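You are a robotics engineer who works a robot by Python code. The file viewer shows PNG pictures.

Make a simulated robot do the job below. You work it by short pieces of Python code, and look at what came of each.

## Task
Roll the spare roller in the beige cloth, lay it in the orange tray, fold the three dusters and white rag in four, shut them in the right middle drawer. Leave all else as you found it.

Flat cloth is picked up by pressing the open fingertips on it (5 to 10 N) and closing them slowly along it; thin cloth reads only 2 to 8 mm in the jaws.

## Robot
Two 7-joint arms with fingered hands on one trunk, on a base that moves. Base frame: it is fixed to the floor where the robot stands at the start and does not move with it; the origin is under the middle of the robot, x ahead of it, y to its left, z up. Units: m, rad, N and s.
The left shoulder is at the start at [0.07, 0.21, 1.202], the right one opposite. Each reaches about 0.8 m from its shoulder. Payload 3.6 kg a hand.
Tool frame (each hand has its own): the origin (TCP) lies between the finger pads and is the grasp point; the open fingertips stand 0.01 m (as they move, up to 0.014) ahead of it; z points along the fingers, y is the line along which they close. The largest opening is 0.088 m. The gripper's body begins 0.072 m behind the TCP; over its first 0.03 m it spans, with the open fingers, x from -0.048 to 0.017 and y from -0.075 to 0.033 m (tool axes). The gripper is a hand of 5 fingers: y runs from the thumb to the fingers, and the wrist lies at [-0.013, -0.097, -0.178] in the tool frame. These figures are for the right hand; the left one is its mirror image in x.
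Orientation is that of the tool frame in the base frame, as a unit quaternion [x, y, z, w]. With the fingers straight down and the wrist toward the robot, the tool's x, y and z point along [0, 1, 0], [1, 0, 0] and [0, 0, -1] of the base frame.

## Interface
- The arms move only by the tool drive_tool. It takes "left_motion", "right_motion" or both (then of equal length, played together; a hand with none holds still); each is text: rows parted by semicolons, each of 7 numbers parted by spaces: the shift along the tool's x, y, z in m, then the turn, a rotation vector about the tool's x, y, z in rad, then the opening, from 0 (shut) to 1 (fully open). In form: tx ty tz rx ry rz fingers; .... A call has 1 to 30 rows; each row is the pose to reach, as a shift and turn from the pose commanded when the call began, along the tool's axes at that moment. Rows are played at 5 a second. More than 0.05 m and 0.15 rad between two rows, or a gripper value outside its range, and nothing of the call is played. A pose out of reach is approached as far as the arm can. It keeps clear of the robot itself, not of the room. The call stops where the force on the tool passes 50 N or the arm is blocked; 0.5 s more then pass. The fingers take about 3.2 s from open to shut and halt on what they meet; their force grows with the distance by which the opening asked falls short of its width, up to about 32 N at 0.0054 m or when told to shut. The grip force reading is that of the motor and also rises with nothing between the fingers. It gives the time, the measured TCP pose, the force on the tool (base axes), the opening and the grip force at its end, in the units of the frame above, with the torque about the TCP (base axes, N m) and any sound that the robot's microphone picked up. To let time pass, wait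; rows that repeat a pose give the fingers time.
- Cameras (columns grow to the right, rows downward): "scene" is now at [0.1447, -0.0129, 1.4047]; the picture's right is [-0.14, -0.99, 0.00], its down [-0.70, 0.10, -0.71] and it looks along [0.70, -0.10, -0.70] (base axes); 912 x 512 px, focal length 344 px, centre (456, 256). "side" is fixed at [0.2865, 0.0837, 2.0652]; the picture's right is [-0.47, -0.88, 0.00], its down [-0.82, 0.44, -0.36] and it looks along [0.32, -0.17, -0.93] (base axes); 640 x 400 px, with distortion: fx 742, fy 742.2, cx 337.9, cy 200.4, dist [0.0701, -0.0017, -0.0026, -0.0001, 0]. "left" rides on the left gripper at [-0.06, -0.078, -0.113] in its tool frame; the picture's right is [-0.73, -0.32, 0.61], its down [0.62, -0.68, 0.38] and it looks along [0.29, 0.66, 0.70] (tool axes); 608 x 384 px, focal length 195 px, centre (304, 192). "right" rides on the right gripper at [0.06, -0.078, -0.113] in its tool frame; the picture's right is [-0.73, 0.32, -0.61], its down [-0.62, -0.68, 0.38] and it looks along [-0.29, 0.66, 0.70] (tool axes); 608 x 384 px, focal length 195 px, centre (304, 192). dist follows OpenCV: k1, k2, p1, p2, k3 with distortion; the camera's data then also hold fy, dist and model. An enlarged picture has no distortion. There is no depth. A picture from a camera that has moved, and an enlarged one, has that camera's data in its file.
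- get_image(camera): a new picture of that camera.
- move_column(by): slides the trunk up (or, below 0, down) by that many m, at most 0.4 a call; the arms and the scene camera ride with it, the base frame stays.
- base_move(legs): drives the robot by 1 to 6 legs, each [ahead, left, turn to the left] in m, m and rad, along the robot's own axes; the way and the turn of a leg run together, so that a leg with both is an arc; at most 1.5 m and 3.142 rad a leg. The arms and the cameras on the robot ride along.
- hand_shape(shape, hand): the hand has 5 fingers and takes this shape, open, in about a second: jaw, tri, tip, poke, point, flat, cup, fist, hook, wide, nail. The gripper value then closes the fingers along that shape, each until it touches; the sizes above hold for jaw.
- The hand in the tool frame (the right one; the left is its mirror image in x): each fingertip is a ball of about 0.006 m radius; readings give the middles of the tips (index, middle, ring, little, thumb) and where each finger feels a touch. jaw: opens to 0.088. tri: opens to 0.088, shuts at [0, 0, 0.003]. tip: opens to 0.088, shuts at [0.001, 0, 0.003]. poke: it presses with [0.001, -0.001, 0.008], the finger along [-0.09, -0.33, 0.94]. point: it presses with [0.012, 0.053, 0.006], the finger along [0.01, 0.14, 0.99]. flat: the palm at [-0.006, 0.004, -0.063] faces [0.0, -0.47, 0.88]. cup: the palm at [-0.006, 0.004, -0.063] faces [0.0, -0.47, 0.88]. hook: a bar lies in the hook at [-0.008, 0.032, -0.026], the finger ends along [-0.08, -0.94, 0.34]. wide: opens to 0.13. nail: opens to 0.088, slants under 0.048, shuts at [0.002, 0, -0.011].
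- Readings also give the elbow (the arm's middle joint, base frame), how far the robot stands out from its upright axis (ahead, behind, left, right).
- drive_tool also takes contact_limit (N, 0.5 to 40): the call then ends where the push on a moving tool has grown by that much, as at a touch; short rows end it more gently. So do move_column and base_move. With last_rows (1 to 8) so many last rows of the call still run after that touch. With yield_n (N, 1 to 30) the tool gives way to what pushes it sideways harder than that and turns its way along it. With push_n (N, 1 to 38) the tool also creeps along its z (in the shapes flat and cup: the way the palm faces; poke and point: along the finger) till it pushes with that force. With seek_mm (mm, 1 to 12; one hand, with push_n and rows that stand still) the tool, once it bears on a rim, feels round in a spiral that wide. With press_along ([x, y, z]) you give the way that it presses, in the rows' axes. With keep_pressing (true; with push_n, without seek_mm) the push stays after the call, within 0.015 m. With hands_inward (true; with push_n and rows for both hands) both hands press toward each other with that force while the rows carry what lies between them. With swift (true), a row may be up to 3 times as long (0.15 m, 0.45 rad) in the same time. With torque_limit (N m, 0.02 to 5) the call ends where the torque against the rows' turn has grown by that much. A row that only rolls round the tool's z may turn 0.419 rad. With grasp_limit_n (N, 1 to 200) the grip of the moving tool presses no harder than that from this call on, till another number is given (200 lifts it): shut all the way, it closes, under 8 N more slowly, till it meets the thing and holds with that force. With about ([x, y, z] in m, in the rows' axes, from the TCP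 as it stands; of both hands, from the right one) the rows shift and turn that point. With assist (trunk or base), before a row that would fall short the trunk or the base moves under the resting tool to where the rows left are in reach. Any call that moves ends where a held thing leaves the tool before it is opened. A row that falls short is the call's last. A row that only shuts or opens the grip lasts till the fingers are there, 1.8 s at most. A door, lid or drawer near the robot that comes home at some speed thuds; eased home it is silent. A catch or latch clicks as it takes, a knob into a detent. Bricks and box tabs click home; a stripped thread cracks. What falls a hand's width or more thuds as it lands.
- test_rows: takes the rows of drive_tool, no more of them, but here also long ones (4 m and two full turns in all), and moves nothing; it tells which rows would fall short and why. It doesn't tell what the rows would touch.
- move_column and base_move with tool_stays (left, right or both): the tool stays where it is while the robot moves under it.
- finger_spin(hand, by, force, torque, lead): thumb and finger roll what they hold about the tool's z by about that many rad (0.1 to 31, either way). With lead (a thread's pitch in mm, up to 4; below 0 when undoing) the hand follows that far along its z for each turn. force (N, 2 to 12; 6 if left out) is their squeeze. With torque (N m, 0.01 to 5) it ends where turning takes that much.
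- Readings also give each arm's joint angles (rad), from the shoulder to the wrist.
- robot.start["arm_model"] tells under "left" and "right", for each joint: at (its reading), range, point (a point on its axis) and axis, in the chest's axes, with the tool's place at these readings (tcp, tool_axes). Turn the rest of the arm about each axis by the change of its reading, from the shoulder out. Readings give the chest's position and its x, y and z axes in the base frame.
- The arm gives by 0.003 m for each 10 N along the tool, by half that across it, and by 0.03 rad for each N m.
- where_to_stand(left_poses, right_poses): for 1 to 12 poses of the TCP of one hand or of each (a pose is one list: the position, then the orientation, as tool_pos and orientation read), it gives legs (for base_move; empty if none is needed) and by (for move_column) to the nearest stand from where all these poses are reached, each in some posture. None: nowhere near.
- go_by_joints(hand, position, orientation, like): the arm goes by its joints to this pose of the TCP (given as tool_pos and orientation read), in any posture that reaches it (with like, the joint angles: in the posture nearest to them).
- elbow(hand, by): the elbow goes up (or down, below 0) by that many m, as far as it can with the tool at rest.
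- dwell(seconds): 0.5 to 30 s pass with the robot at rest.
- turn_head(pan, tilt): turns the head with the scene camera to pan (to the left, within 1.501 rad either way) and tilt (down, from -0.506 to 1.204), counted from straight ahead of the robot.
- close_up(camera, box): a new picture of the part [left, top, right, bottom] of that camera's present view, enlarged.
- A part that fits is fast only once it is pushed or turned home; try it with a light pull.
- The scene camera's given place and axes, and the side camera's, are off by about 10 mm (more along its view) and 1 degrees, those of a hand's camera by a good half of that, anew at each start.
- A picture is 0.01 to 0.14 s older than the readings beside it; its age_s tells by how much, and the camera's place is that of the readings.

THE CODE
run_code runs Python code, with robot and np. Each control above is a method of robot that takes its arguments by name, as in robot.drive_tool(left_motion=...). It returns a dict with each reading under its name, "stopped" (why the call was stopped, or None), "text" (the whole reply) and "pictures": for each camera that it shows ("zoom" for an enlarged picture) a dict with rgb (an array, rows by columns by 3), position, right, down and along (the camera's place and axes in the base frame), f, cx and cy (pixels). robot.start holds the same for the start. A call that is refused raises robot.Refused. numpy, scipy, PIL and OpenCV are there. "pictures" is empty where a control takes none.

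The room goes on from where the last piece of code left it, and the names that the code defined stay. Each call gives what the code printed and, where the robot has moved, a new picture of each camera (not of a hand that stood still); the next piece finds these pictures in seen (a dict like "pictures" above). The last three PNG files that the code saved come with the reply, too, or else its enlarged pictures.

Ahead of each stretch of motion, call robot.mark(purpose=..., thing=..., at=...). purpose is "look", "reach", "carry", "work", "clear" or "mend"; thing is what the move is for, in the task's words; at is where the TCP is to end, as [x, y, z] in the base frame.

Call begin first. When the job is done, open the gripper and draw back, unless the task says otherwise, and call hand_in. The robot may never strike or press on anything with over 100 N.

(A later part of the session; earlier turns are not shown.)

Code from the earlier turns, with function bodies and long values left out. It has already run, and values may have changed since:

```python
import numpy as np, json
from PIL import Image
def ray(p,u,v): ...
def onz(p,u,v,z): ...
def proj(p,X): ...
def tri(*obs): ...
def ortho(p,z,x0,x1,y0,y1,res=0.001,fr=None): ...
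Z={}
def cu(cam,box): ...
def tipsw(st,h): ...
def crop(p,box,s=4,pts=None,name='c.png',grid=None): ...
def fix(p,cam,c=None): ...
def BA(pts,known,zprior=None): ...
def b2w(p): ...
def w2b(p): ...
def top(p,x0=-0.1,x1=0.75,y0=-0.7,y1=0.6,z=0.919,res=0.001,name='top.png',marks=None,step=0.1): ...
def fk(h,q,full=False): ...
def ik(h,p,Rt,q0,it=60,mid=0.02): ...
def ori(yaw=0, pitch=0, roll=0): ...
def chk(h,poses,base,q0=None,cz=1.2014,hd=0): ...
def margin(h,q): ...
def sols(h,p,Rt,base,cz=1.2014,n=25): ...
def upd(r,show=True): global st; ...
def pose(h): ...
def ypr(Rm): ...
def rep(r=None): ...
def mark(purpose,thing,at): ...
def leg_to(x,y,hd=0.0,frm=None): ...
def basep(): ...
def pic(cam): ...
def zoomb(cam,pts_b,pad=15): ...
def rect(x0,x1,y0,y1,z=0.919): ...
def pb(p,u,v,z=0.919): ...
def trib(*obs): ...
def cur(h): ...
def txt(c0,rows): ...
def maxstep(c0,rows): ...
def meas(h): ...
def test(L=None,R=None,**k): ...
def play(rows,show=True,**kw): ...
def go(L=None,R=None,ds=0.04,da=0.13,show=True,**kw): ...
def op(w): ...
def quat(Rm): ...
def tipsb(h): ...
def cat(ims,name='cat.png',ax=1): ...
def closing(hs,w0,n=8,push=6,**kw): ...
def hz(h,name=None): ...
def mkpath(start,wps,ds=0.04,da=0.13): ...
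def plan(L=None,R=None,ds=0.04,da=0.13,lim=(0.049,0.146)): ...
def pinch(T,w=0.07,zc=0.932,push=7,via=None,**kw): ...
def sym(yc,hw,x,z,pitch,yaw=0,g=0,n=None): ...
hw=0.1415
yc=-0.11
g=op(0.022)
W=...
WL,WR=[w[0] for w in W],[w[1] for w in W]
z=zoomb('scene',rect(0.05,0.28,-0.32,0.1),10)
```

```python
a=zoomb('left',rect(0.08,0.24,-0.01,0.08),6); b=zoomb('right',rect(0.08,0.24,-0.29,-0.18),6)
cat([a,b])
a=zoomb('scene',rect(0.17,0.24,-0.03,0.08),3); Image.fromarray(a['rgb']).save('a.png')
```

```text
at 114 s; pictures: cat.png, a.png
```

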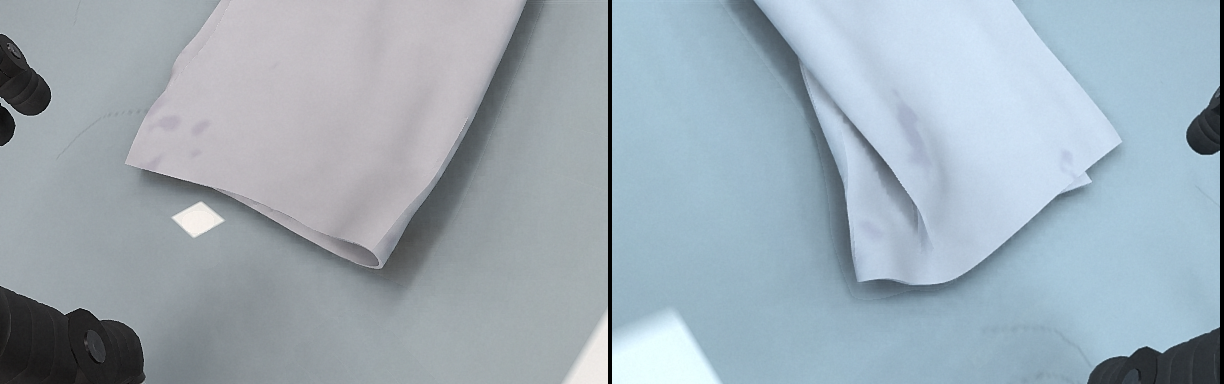

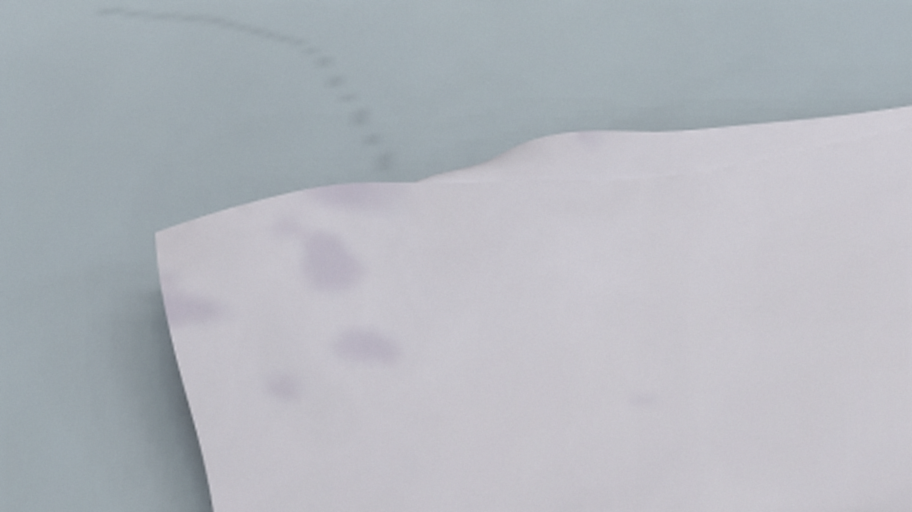

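```python
mark('reach','white rag',(0.160,-0.108,0.932))
oP=ori(92,2)
test(R=[((0.15,-0.14,1.0),ori(80,3),op(0.07)),((0.160,-0.108,0.932),oP,op(0.07)),((0.160,-0.108,1.09),oP,0)])
r=pinch({'right':((0.160,-0.108),oP)},via={'right':[((0.145,-0.16,1.0),ori(75,3),op(0.07))]},zc=0.933,push=8)
a=zoomb('left',rect(0.08,0.24,-0.2,0.0),6)
cat([a,hz('right')])
```

```text
15 rows: every row is in reach
right fingertips at the last pose, as now bent (base frame): [[0.641, 0.124, 1.088], [0.655, 0.128, 1.088], [0.668, 0.133, 1.09], [0.679, 0.139, 1.103], [0.67, 0.057, 1.086]]
t=121.7 stop=None base=[-0.393 -0.096  0.002] cz=1.202
  L p=[0.1094 0.0925 1.0299] ypr=[-25.   10.6  -0.1] w=0.0599 g=0.1 F=[-0.1 -0.8 -0.3] q=[1.55, 1.19, -1.6, 2.19, 1.0, -0.87, 0.78]
  R p=[ 0.1603 -0.1077  0.931 ] ypr=[92.2  2.2 -0.1] w=0.0000 g=31.5 F=[-0.4 -0.1  7.9] q=[1.48, 0.42, -1.73, 1.26, 2.13, -0.9, -1.02]
  | left_mean force: [-0.06, -0.76, -0.44] | right_mean force: [-0.14, -0.56, 7.83] | right joints allow a turn about the tool's z of: [0.524, -0.698]
at 122 s; pictures: scene, right, side, cat.png
```

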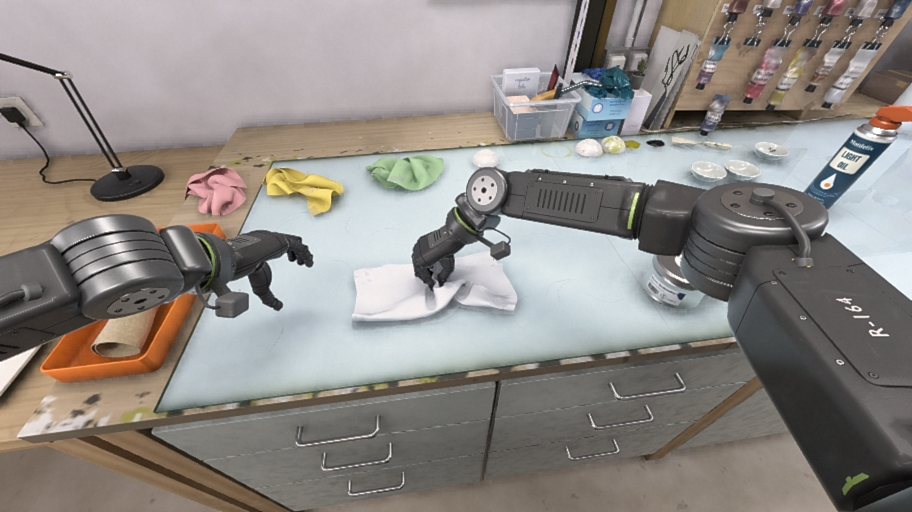

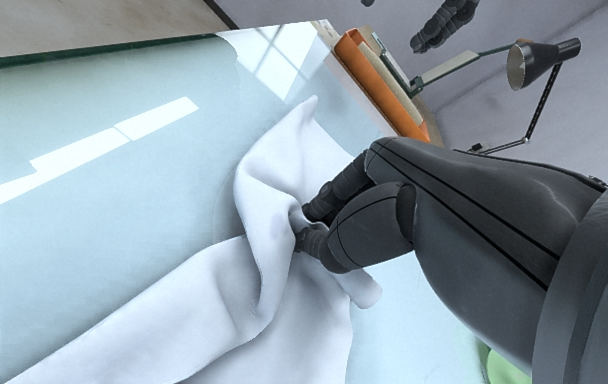

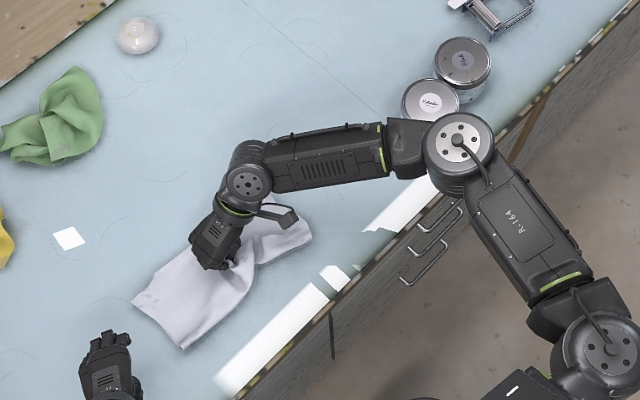

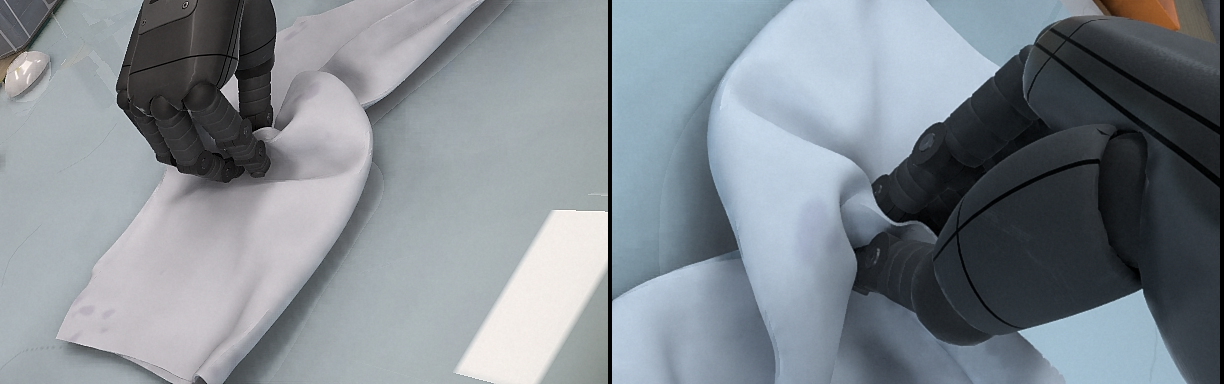

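```python
mark('work','white rag',(0.17,-0.108,1.10))
r=go(R=[((0.160,-0.108,0.97),oP,0,3),((0.17,-0.108,1.10),oP,0,6)])
a=zoomb('left',rect(0.08,0.26,-0.14,-0.08)+rect(0.08,0.26,-0.14,-0.08,1.12),6)
b=zoomb('scene',rect(0.08,0.26,-0.18,-0.04)+rect(0.08,0.26,-0.14,-0.08,1.12),6)
cat([a,b])
```

```text
t=125.2 stop=None base=[-0.392 -0.096  0.002] cz=1.199
  L p=[0.1099 0.0924 1.0296] ypr=[-25.1  10.3  -0.2] w=0.0599 g=0.0 F=[-0.8 -0.5 -0.8] q=[1.56, 1.19, -1.6, 2.19, 1.0, -0.87, 0.77]
  R p=[ 0.1699 -0.1077  1.096 ] ypr=[91.7  2.   0. ] w=0.0000 g=31.7 F=[-0.7  0.1 -0.2] q=[1.76, 0.42, -1.66, 1.24, 2.24, -1.15, -0.88]
  | right joints allow a turn about the tool's z of: [2.793, -0.349]
at 126 s; pictures: scene, right, side, cat.png
```

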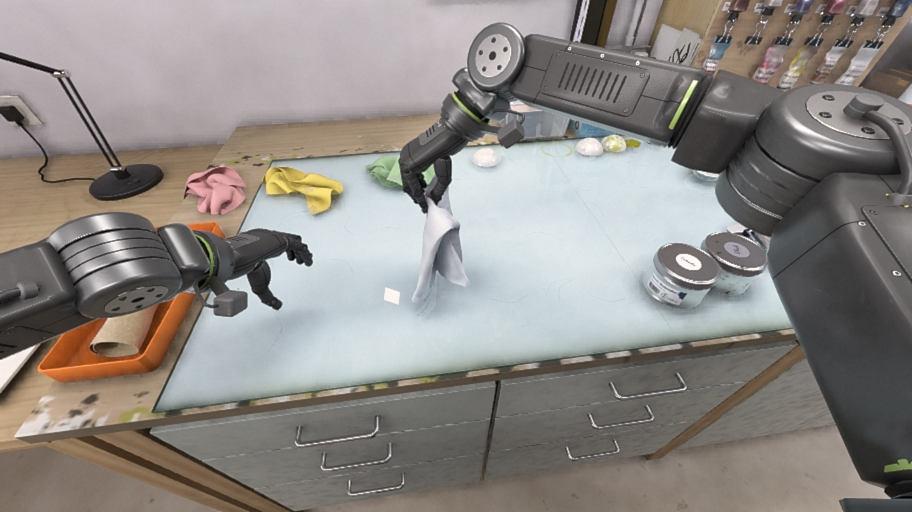

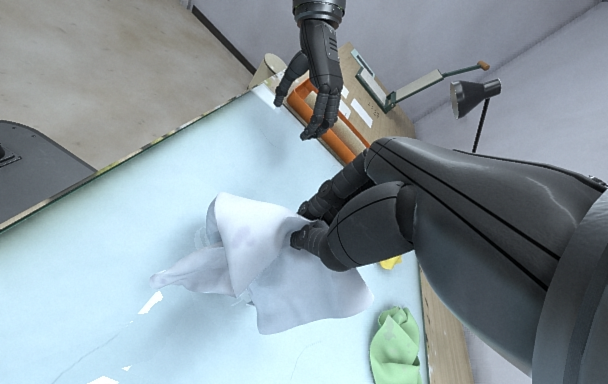

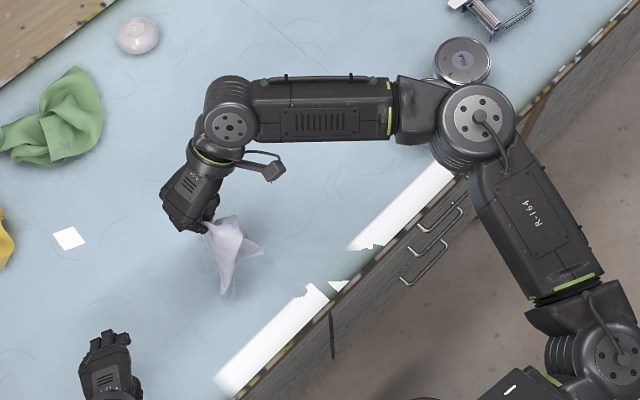

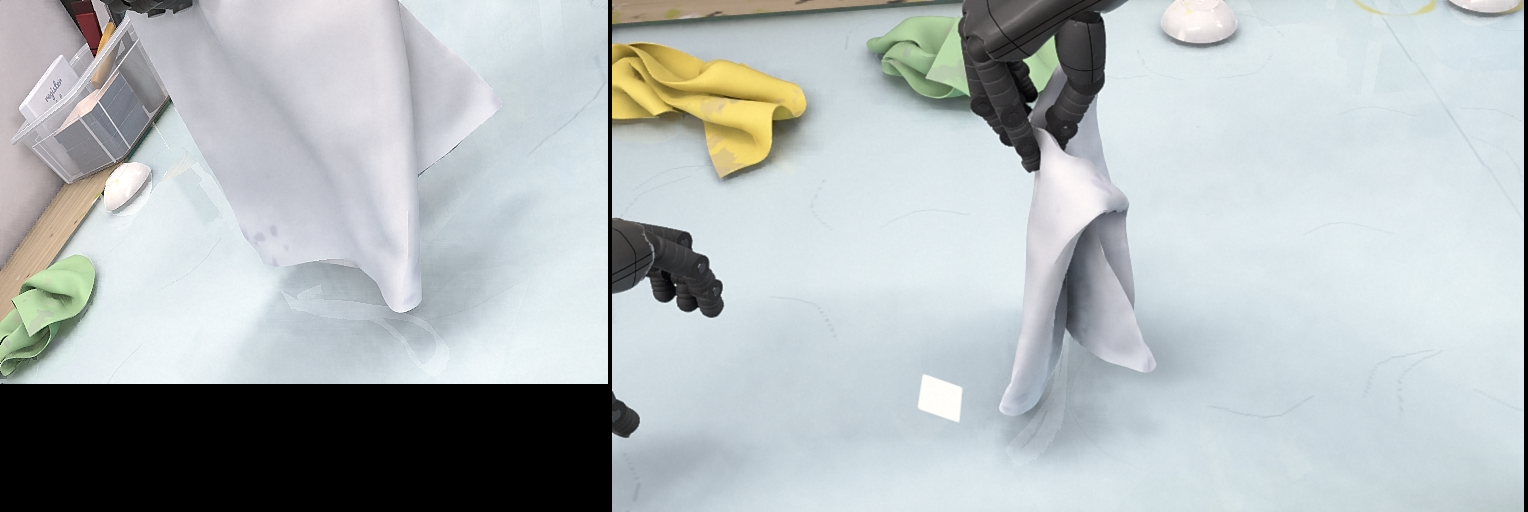

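```python
a=fix(cu('right',[130,160,400,350]),'right'); b=fix(cu('left',[250,0,560,200]),'left')
cat([a,b])
WR=[((0.11,-0.27,1.11),ori(40,0),0),((0.055,-0.37,1.105),ori(0,-3),0),((0.075,-0.375,1.07),ori(0,-8),0,3),((0.15,-0.375,1.0),ori(0,-22),0,5),((0.225,-0.375,0.958),ori(0,-35),0,5),((0.245,-0.375,0.948),ori(0,-38),0,3)]
test(R=WR)
```

```text
30 rows: right hand would fall short: row 30 (row 30: joint 3, 6 at its end (1 is at the shoulder); short by 0.006 m and 0.017 rad; no clear posture reaches the last pose from here; it does with the base 0.1 m ahead and 0.0 to the left; it does with the tool turned by [0.07, -0.244, 0.0] rad about the base axes; with assist the robot looks for a place from which the rows are in reach)
right fingertips at the last pose, as now bent (base frame): [[0.818, -0.133, 0.945], [0.82, -0.149, 0.945], [0.826, -0.161, 0.949], [0.836, -0.171, 0.956], [0.813, -0.141, 0.952]]
at 130 s; pictures: scene, side, cat.png
```

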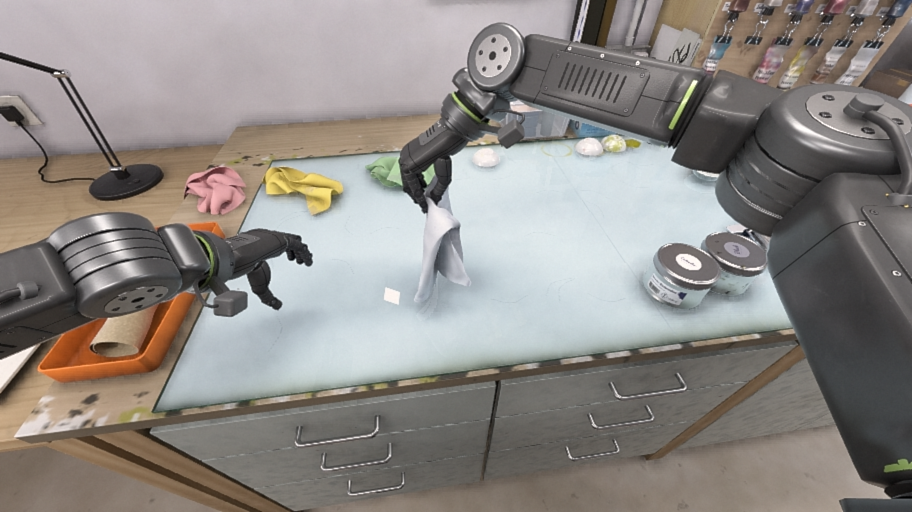

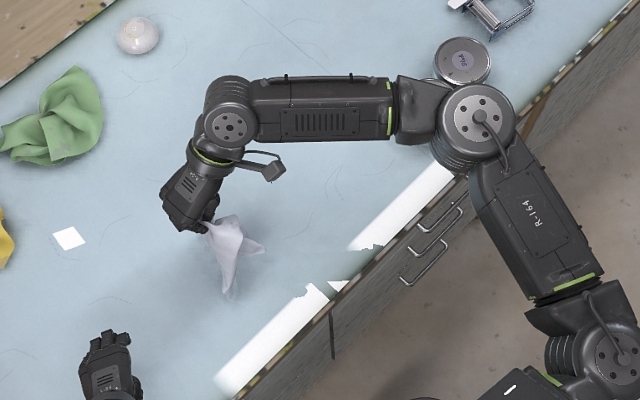

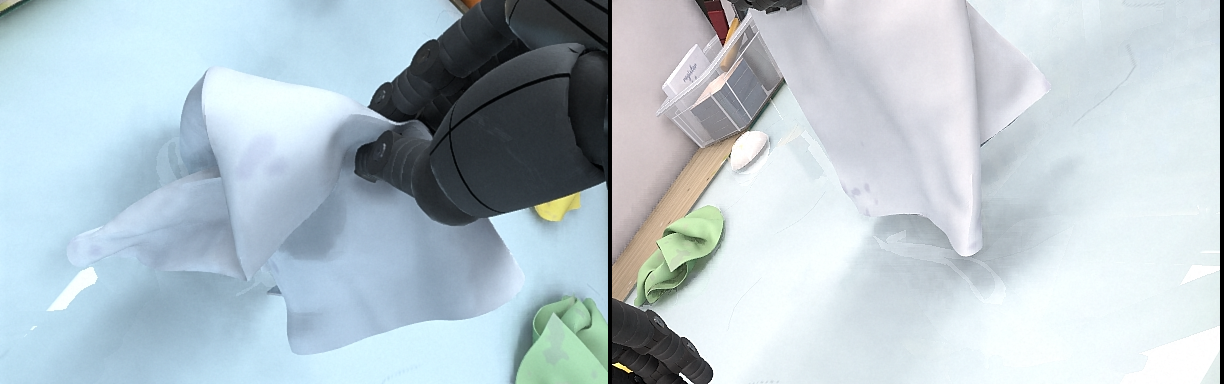

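```python
mark('work','white rag',(0.235,-0.37,0.948))
WR=[((0.11,-0.27,1.11),ori(40,0),0),((0.045,-0.365,1.105),ori(0,-3),0),((0.065,-0.37,1.07),ori(0,-8),0,3),((0.14,-0.37,1.0),ori(0,-20),0,5),((0.215,-0.37,0.958),ori(0,-30),0,5),((0.235,-0.37,0.948),ori(0,-32),0,3)]
test(R=WR)
r=go(R=WR)
z=zoomb('scene',rect(0.03,0.3,-0.48,-0.26),10)
```

```text
30 rows: every row is in reach
right fingertips at the last pose, as now bent (base frame): [[0.807, -0.131, 0.945], [0.81, -0.147, 0.945], [0.815, -0.16, 0.949], [0.824, -0.169, 0.957], [0.801, -0.139, 0.951]]
t=136.4 stop=None base=[-0.392 -0.097  0.002] cz=1.200
  L p=[0.1097 0.0919 1.0297] ypr=[-25.1  10.4  -0.1] w=0.0599 g=0.1 F=[-0.8 -1.1 -0.4] q=[1.56, 1.19, -1.6, 2.19, 1.0, -0.87, 0.77]
  R p=[ 0.2352 -0.3704  0.948 ] ypr=[ -0.1 -31.8  -0.1] w=0.0000 g=32.2 F=[ 0.1 -1.4 -1.8] q=[1.64, 0.48, -2.0, 0.78, 1.88, -1.25, 0.25]
  | right joints allow a turn about the tool's z of: [0.698, -0.349]
at 136 s; pictures: scene, right, side, 207_zoom.png
```

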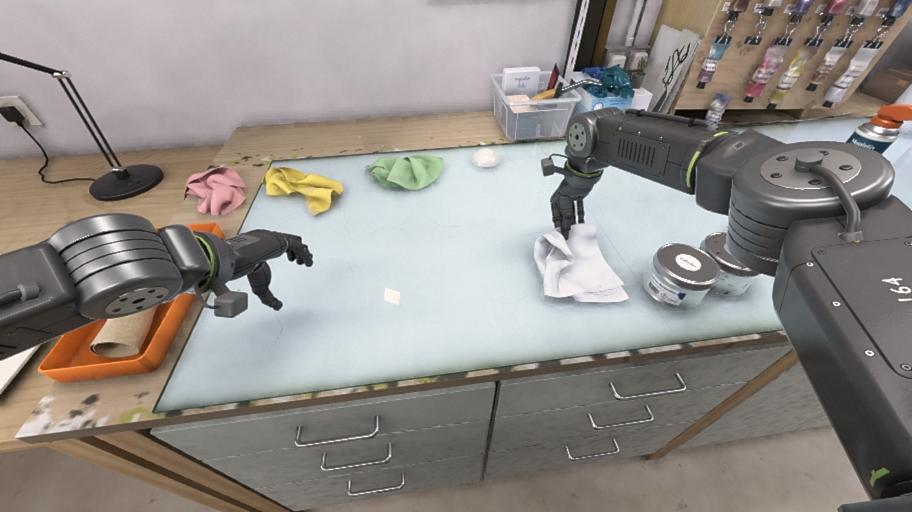

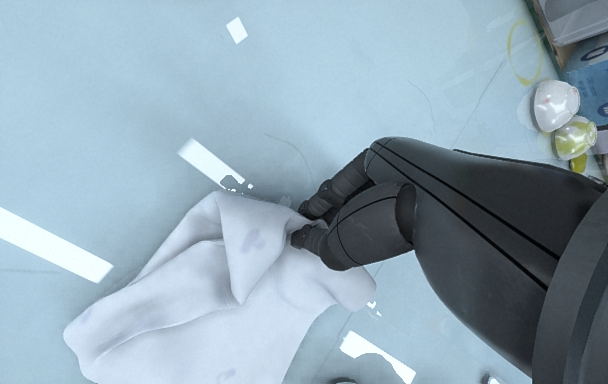

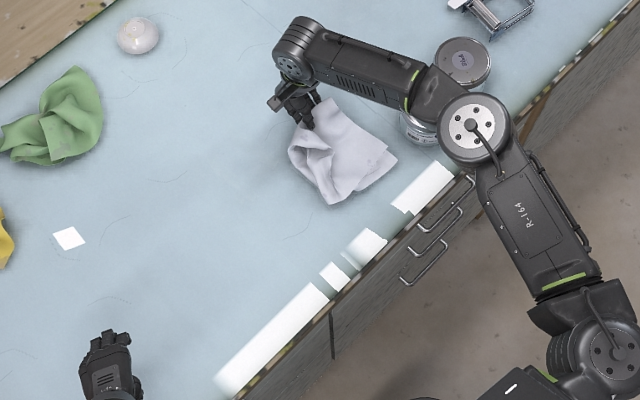

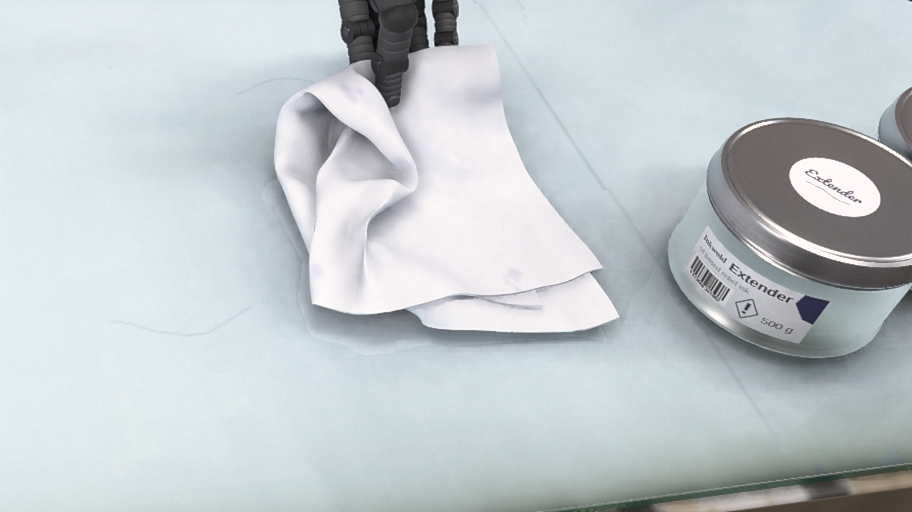

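```python
mark('clear','white rag',(0.22,-0.42,1.06))
pR,RR,_=meas('right')
r=go(R=[(pR+[0,0,0.001],RR,op(0.026),1),(pR+[0.02,0,0.008],ori(0,-24),op(0.03),2),(pR+[0.035,0,0.045],ori(0,-14),op(0.03),3),((0.22,-0.42,1.06),ori(15,0),op(0.03),4)])
z=zoomb('scene',rect(0.03,0.3,-0.48,-0.26),10); Image.fromarray(z['rgb']).save('a.png')
b=zoomb('side',rect(0.03,0.3,-0.48,-0.26),3)
a=top(b,0.03,0.3,-0.5,-0.24,z=0.925,res=0.0005,name=None,step=0.05)
cat([a,zoomb('right',rect(0.06,0.27,-0.45,-0.28),5)])
```

```text
t=140.4 stop=None base=[-0.392 -0.097  0.002] cz=1.200
  L p=[0.1099 0.0915 1.0297] ypr=[-25.1  10.4  -0.1] w=0.0599 g=0.0 F=[-0.5 -0.7 -0.2] q=[1.56, 1.19, -1.6, 2.19, 1.0, -0.87, 0.77]
  R p=[ 0.2203 -0.4201  1.0607] ypr=[15.1 -0.5 -0.1] w=0.0305 g=0.1 F=[-0.2 -0.   0. ] q=[1.98, 1.0, -2.04, 1.49, 1.66, -0.84, 0.22]
  | right joints allow a turn about the tool's z of: [1.745, -1.047]
at 140 s; pictures: scene, right, side, a.png, cat.png
```

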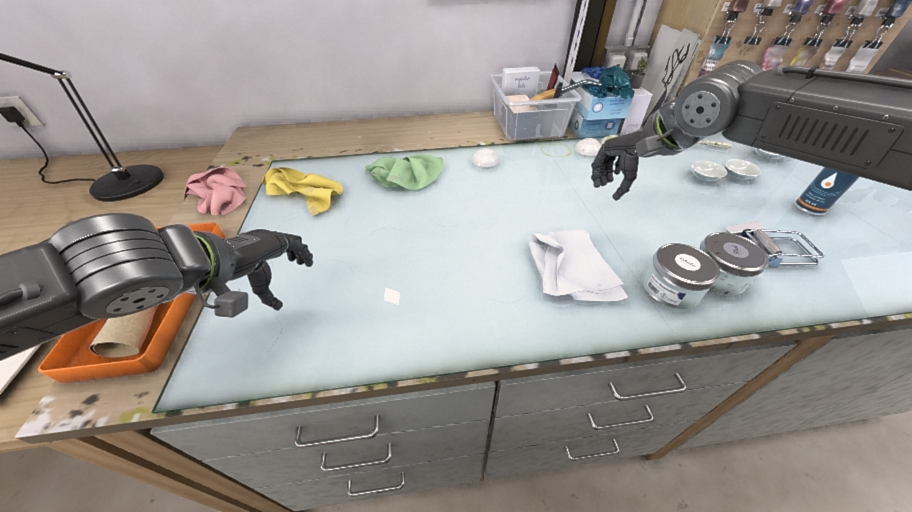

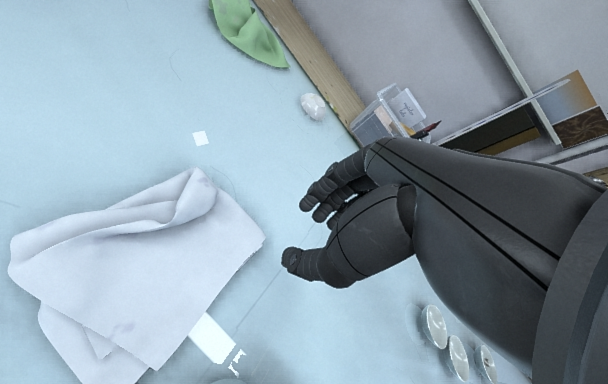

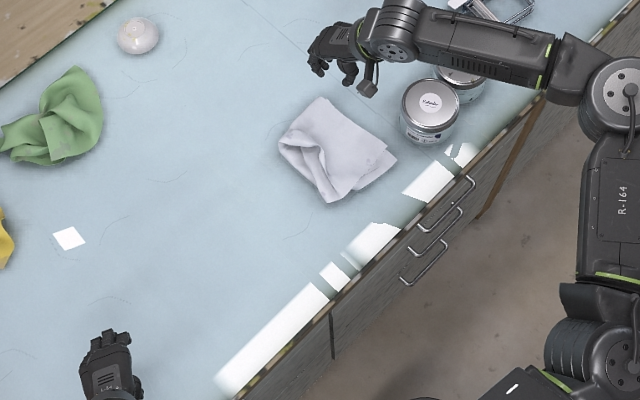

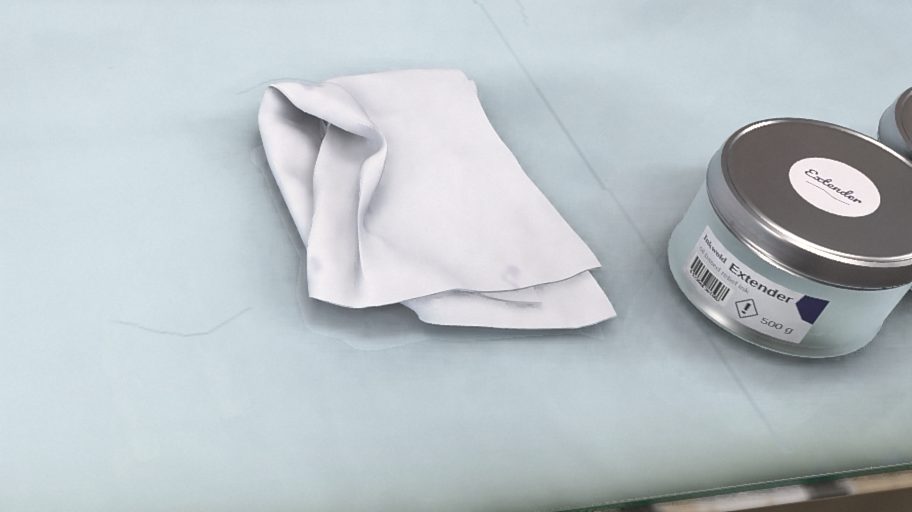

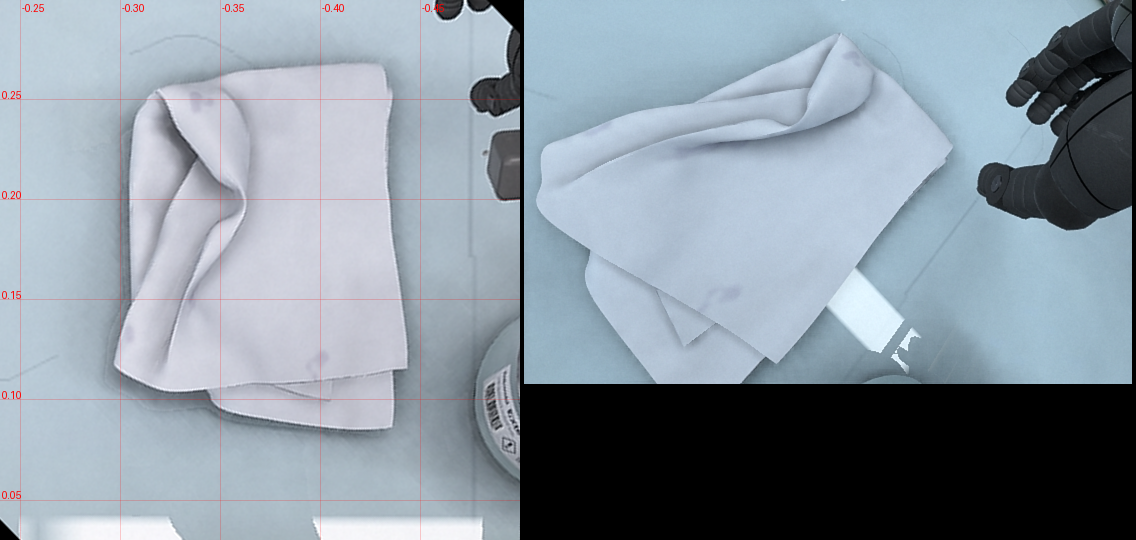

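```python
zr_=zoomb('right',rect(0.06,0.27,-0.45,-0.28),5); zd=zoomb('side',rect(0.08,0.27,-0.45,-0.29),3)
cat([zd,zr_])
print(trib((z,386,147),(zr_,283,125)))
print(trib((z,272,85),(zr_,317,35)))
print(trib((z,603,267),(zr_,255,362)))
print(trib((z,463,70),(zr_,428,147)))
print(trib((z,512,273),(zr_,205,293)))
```

```text
(array([ 0.1892, -0.3538,  0.9525]), [0.0021, 0.0021])
(array([ 0.2439, -0.3125,  0.9506]), [0.0001, 0.0001])
(array([ 0.1153, -0.4424,  0.9278]), [0.0012, 0.0012])
(array([ 0.2592, -0.4284,  0.9355]), [0.0025, 0.0025])
(array([ 0.1202, -0.3992,  0.9251]), [0.0009, 0.0009])
at 140 s; pictures: cat.png
```

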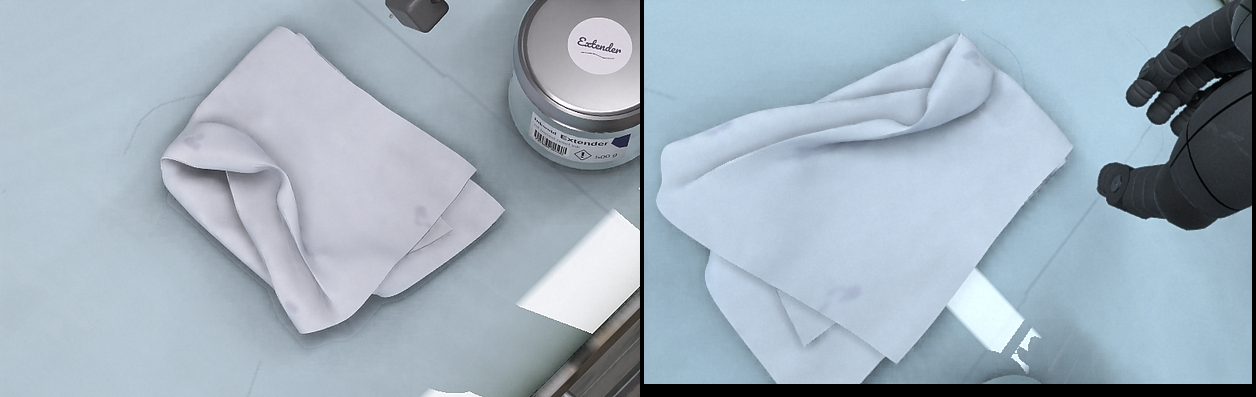

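```python
mark('mend','white rag',(0.185,-0.295,0.942))
g=op(0.02); o=ori(0,0)
r=go(R=[((0.19,-0.395,0.975),o,g,4),((0.188,-0.385,0.946),o,g,2),((0.187,-0.34,0.943),o,g,4),((0.186,-0.30,0.941),o,g,4),((0.186,-0.285,0.965),o,g,2),((0.20,-0.27,1.04),ori(5,5),g,3)])
z=zoomb('scene',rect(0.03,0.3,-0.48,-0.24),10); Image.fromarray(z['rgb']).save('a.png')
b=zoomb('side',rect(0.03,0.3,-0.48,-0.24),3)
a=top(b,0.03,0.3,-0.5,-0.22,z=0.925,res=0.0005,name='t1.png',step=0.05)
```

```text
t=144.6 stop=None base=[-0.392 -0.097  0.002] cz=1.200
  L p=[0.1098 0.0919 1.0296] ypr=[-25.1  10.4  -0.1] w=0.0599 g=0.0 F=[-0.7 -0.5  0. ] q=[1.56, 1.19, -1.6, 2.19, 1.0, -0.87, 0.77]
  R p=[ 0.2    -0.2694  1.0406] ypr=[5.1 5.1 0.2] w=0.0193 g=0.2 F=[-0.1  0.6 -0.1] q=[1.92, 0.8, -2.0, 1.83, 1.08, -0.94, 1.16]
  | right joints allow a turn about the tool's z of: [1.571, -1.745]
at 145 s; pictures: scene, right, side, a.png, t1.png
```

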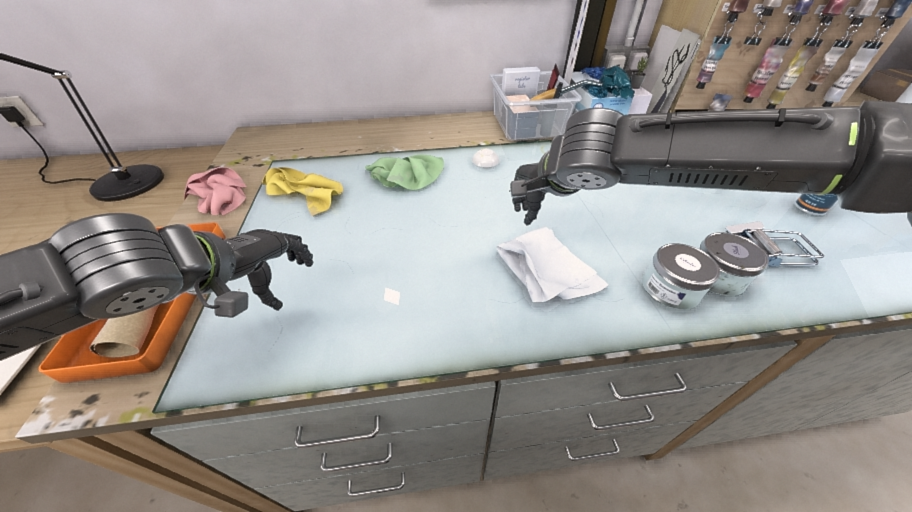

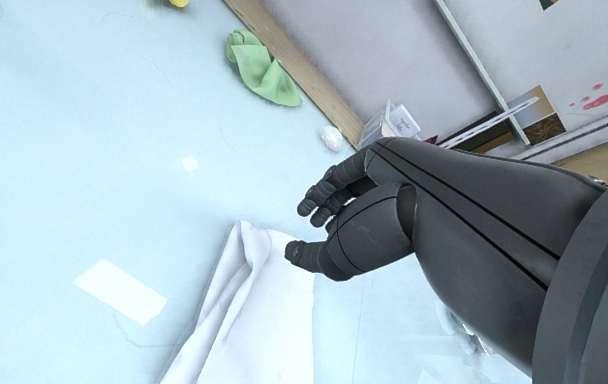

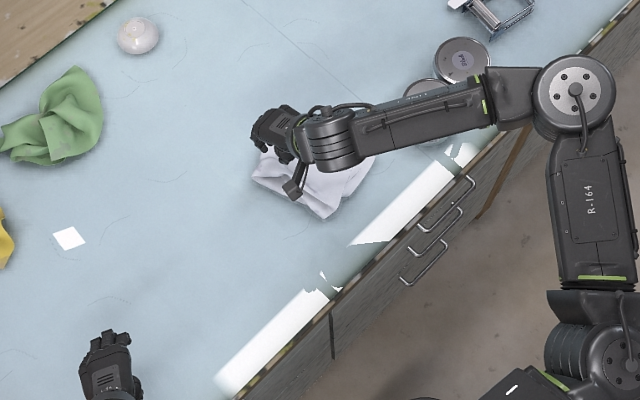

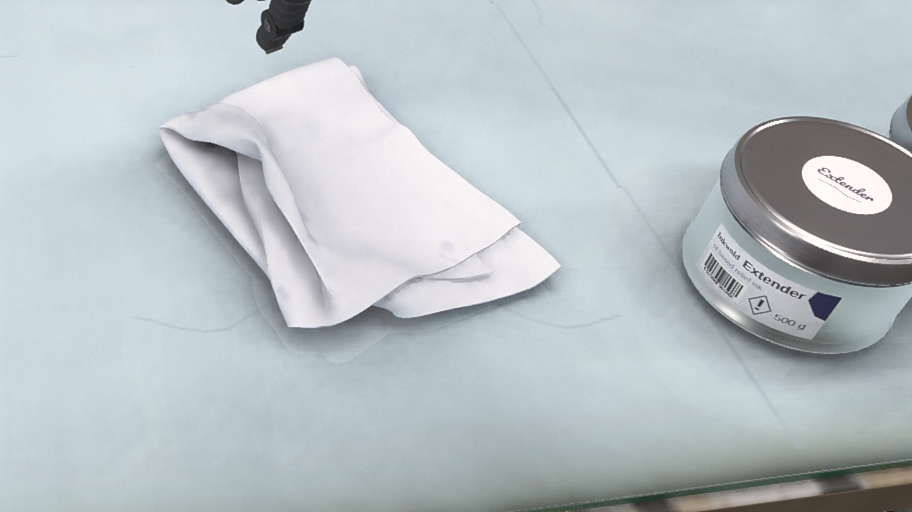

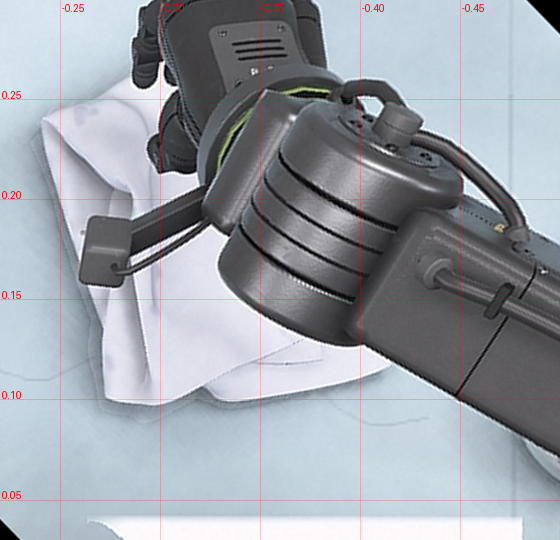

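```python
zg=zoomb('scene',rect(0.47,0.63,-0.18,0.03)+[(0.6,-0.05,0.97)],4); Image.fromarray(zg['rgb']).save('g.png')
zy=zoomb('scene',rect(0.40,0.62,0.08,0.28)+[(0.6,0.2,0.97)],4); Image.fromarray(zy['rgb']).save('y.png')
zp=zoomb('scene',rect(0.43,0.62,0.31,0.47)+[(0.6,0.4,0.97)],4); Image.fromarray(zp['rgb']).save('p.png')
```

```text
at 145 s; pictures: g.png, y.png, p.png
```

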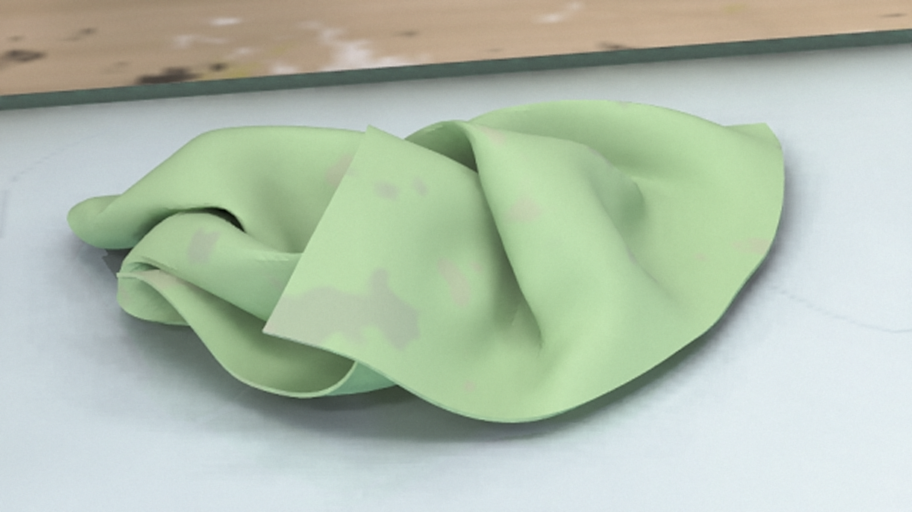

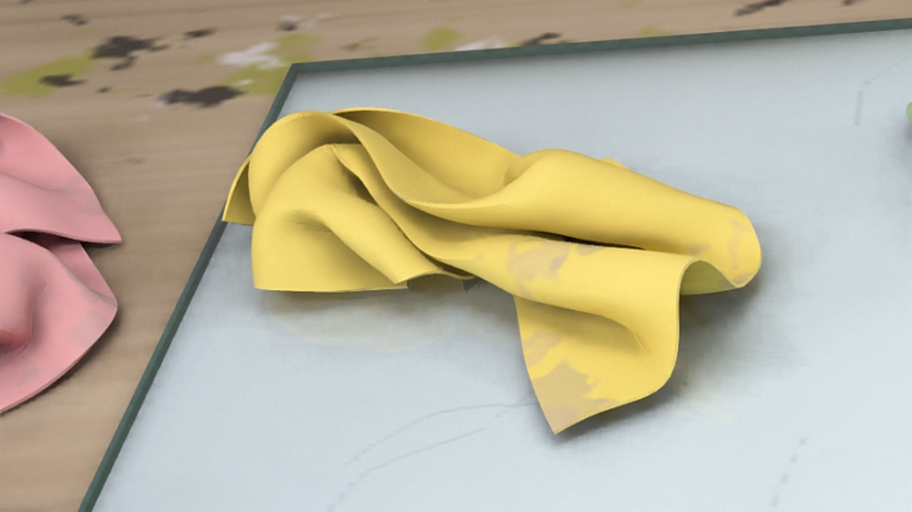

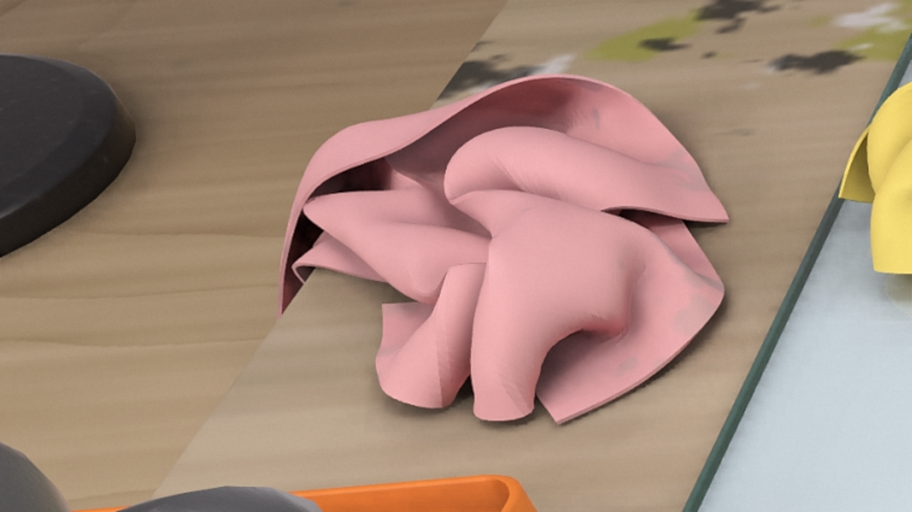

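```python
zgd=zoomb('side',rect(0.47,0.63,-0.18,0.02),3); zgr=zoomb('right',rect(0.47,0.63,-0.18,0.03),3); zgl=zoomb('left',rect(0.47,0.63,-0.18,0.03),3)
```

```text
at 145 s; pictures: 234_zoom.png, 236_zoom.png, 238_zoom.png
```

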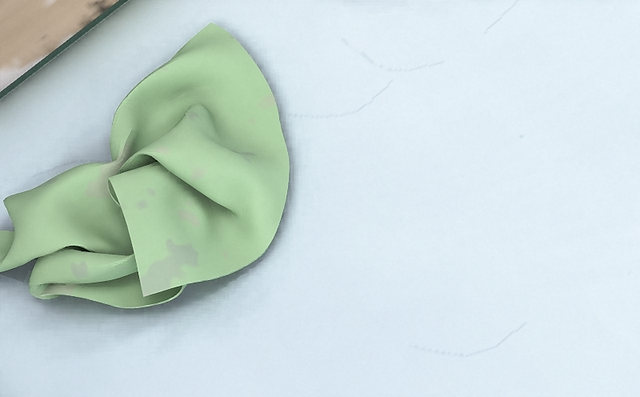

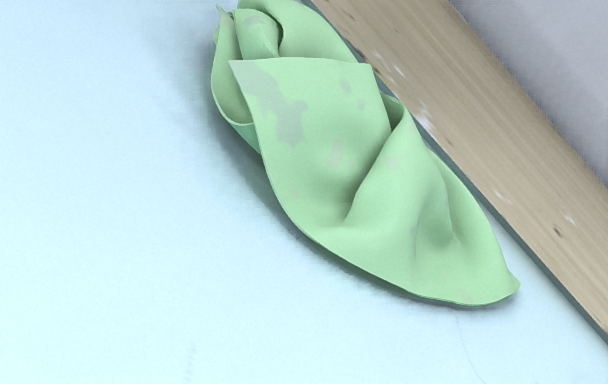

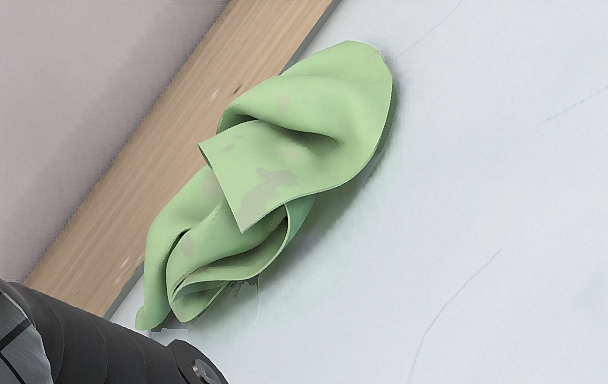

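```python
print('A',trib((zg,263,331),(zgd,144,296),(zgr,228,61),(zgl,242,233)))
print('A edge fold',trib((zg,369,126),(zgd,110,178),(zgr,371,65),(zgl,199,144)))
print('B',trib((zg,768,124),(zgd,212,23),(zgr,520,286)))
print('edge mid',trib((zg,520,421),(zgd,250,266),(zgr,300,228)))
print('under ridge',trib((zg,300,254),(zgd,134,256),(zgl,226,200)))
print('under edge',trib((zg,356,362),(zgd,184,286),(zgl,287,206)))
print('yellow corner',trib((zy,556,433),(fix(Z['t1'],'scene'),0,0)) if False else pb(zy,556,433,0.921))
for bx in [-0.39,-0.33,-0.31]:
    for h,yaw in [('left',-15),('right',15)]:
        q,ep,er=ik(h,np.array([0.505,-0.04,0.945])-np.array([bx,-0.097,1.2]),ori(yaw,45),[1.2,0.5,-1.2,0.8,0.5,-0.3,0.8]); print(bx,h,q.round(2),round(ep,3),round(er,3))
```

```text
A (array([ 0.4886, -0.0266,  0.9458]), [0.0002, 0.0006, 0.0005, 0.0007])
A edge fold (array([ 0.5476, -0.0586,  0.9702]), [0.0001, 0.0006, 0.0008, 0.0007])
B (array([ 0.6239, -0.1737,  0.9188]), [0.0007, 0.0004, 0.0004])
edge mid (array([ 0.4786, -0.0889,  0.9174]), [0.0022, 0.005, 0.0028])
under ridge (array([ 0.5078, -0.0379,  0.9552]), [0.001, 0.0009, 0.001])
under edge (array([ 0.482 , -0.0489,  0.9379]), [0.0012, 0.0012, 0.0002])
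yellow corner [0.4049 0.1402 0.921 ]
-0.39 left [ 1.26 -0.01 -1.26  0.26  1.46  0.12 -0.29] 0.082 0.046
-0.39 right [ 1.23 -0.23 -0.62  0.15  1.34  0.13 -0.82] 0.107 0.045
-0.33 left [ 1.13 -0.2   0.29  0.25 -1.43  0.15  1.06] 0.026 0.014
-0.33 right [ 1.13 -0.25 -0.48  0.27 -1.64 -0.12  1.99] 0.051 0.019
-0.31 left [ 1.14 -0.12 -0.3   0.19 -0.44  0.12  0.65] 0.003 0.002
-0.31 right [ 1.18 -0.27 -0.65  0.16 -1.76 -0.17  2.29] 0.033 0.016
at 145 s; pictures: none, as the robot has not moved
```

```python
mark('reach','green duster',(0.498,-0.035,0.947))
r=upd(robot.base_move(legs=[leg_to(-0.297,-0.11)]))
oA=ori(-22,45); pA=np.array([0.497,-0.035,0.947])
zt=oA[:,2]
WL=[((0.36,0.04,1.0),ori(-22,38),op(0.034)),(pA-np.array([0.045*np.cos(np.radians(22)),-0.045*np.sin(np.radians(22)),-0.008]),oA,op(0.03),3)]
test(WL+[(pA,oA,op(0.03),3)])
```

```text
t=146.3 stop=None base=[-0.295 -0.11  -0.002] cz=1.200
  L p=[0.2077 0.0763 1.0285] ypr=[-25.3  10.3  -0.2] w=0.0599 g=0.0 F=[-0.6 -0.3 -0.4] q=[1.56, 1.19, -1.6, 2.19, 1.0, -0.87, 0.77]
  R p=[ 0.2966 -0.2852  1.0388] ypr=[4.9 4.9 0.3] w=0.0193 g=0.1 F=[-0.3  0.1  0.2] q=[1.92, 0.8, -2.0, 1.83, 1.08, -0.94, 1.16]
10 rows: every row is in reach
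left fingertips at the last pose, as now bent (base frame): [[0.984, 0.254, 0.972], [0.986, 0.268, 0.972], [0.985, 0.282, 0.974], [0.979, 0.295, 0.983], [0.934, 0.263, 0.92]]
at 146 s; pictures: scene, right, left, side
```

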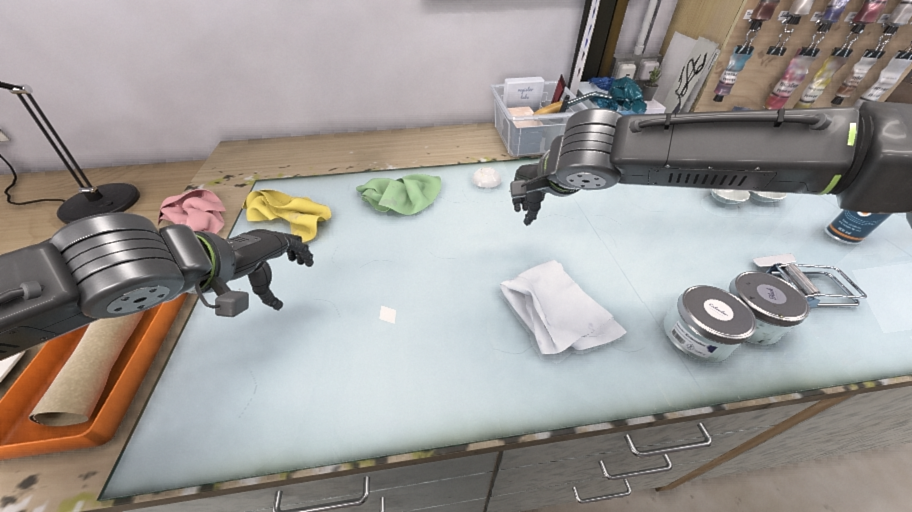

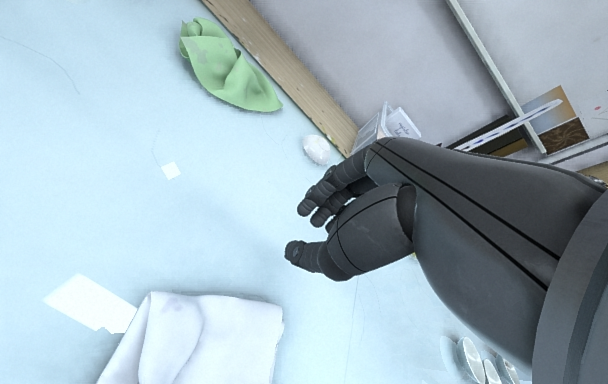

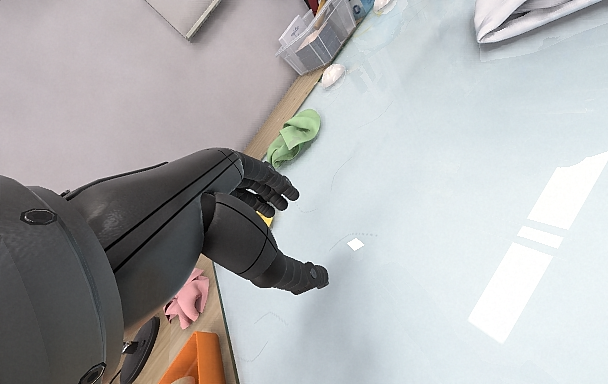

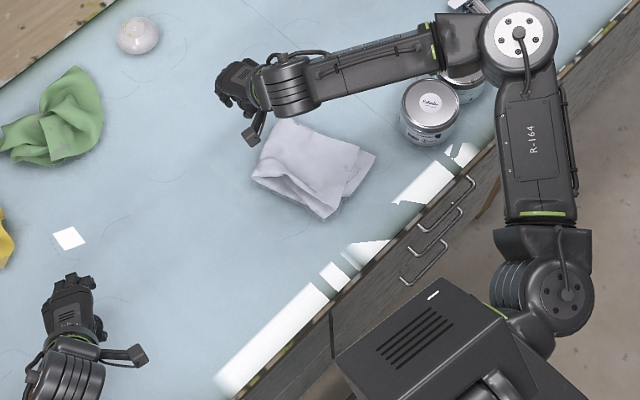

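```python
r=go(WL)
zl=fix(cu('left',[230,130,430,300]),'left')
A=np.array([0.4886,-0.0266,0.9458])
print(proj(zl,b2w(A)))
crop(zl,(0,0,608,384),2,proj(zl,b2w(np.array([A,pA]))),'a.png')
print(tipsb('left'))
```

```text
t=148.2 stop=None base=[-0.296 -0.111 -0.002] cz=1.201
  L p=[ 0.4536 -0.0186  0.9558] ypr=[-22.4  44.9   0.2] w=0.0280 g=0.0 F=[-0.9 -0.   0.4] q=[1.0, 0.44, -1.13, 1.11, -0.24, -0.2, 1.29]
  R p=[ 0.2945 -0.2856  1.0404] ypr=[4.9 5.1 0.2] w=0.0193 g=0.0 F=[-0.6  0.7  0.4] q=[1.92, 0.81, -2.0, 1.83, 1.08, -0.94, 1.17]
  | left joints allow a turn about the tool's z of: [1.047, -2.269]
[258.5573 216.8741]
[[ 0.4683 -0.0303  0.969 ]
 [ 0.4724 -0.0167  0.9688]
 [ 0.4757 -0.0033  0.9708]
 [ 0.4757  0.0112  0.9794]
 [ 0.4419 -0.0135  0.939 ]]
at 148 s; pictures: scene, left, side, a.png
```

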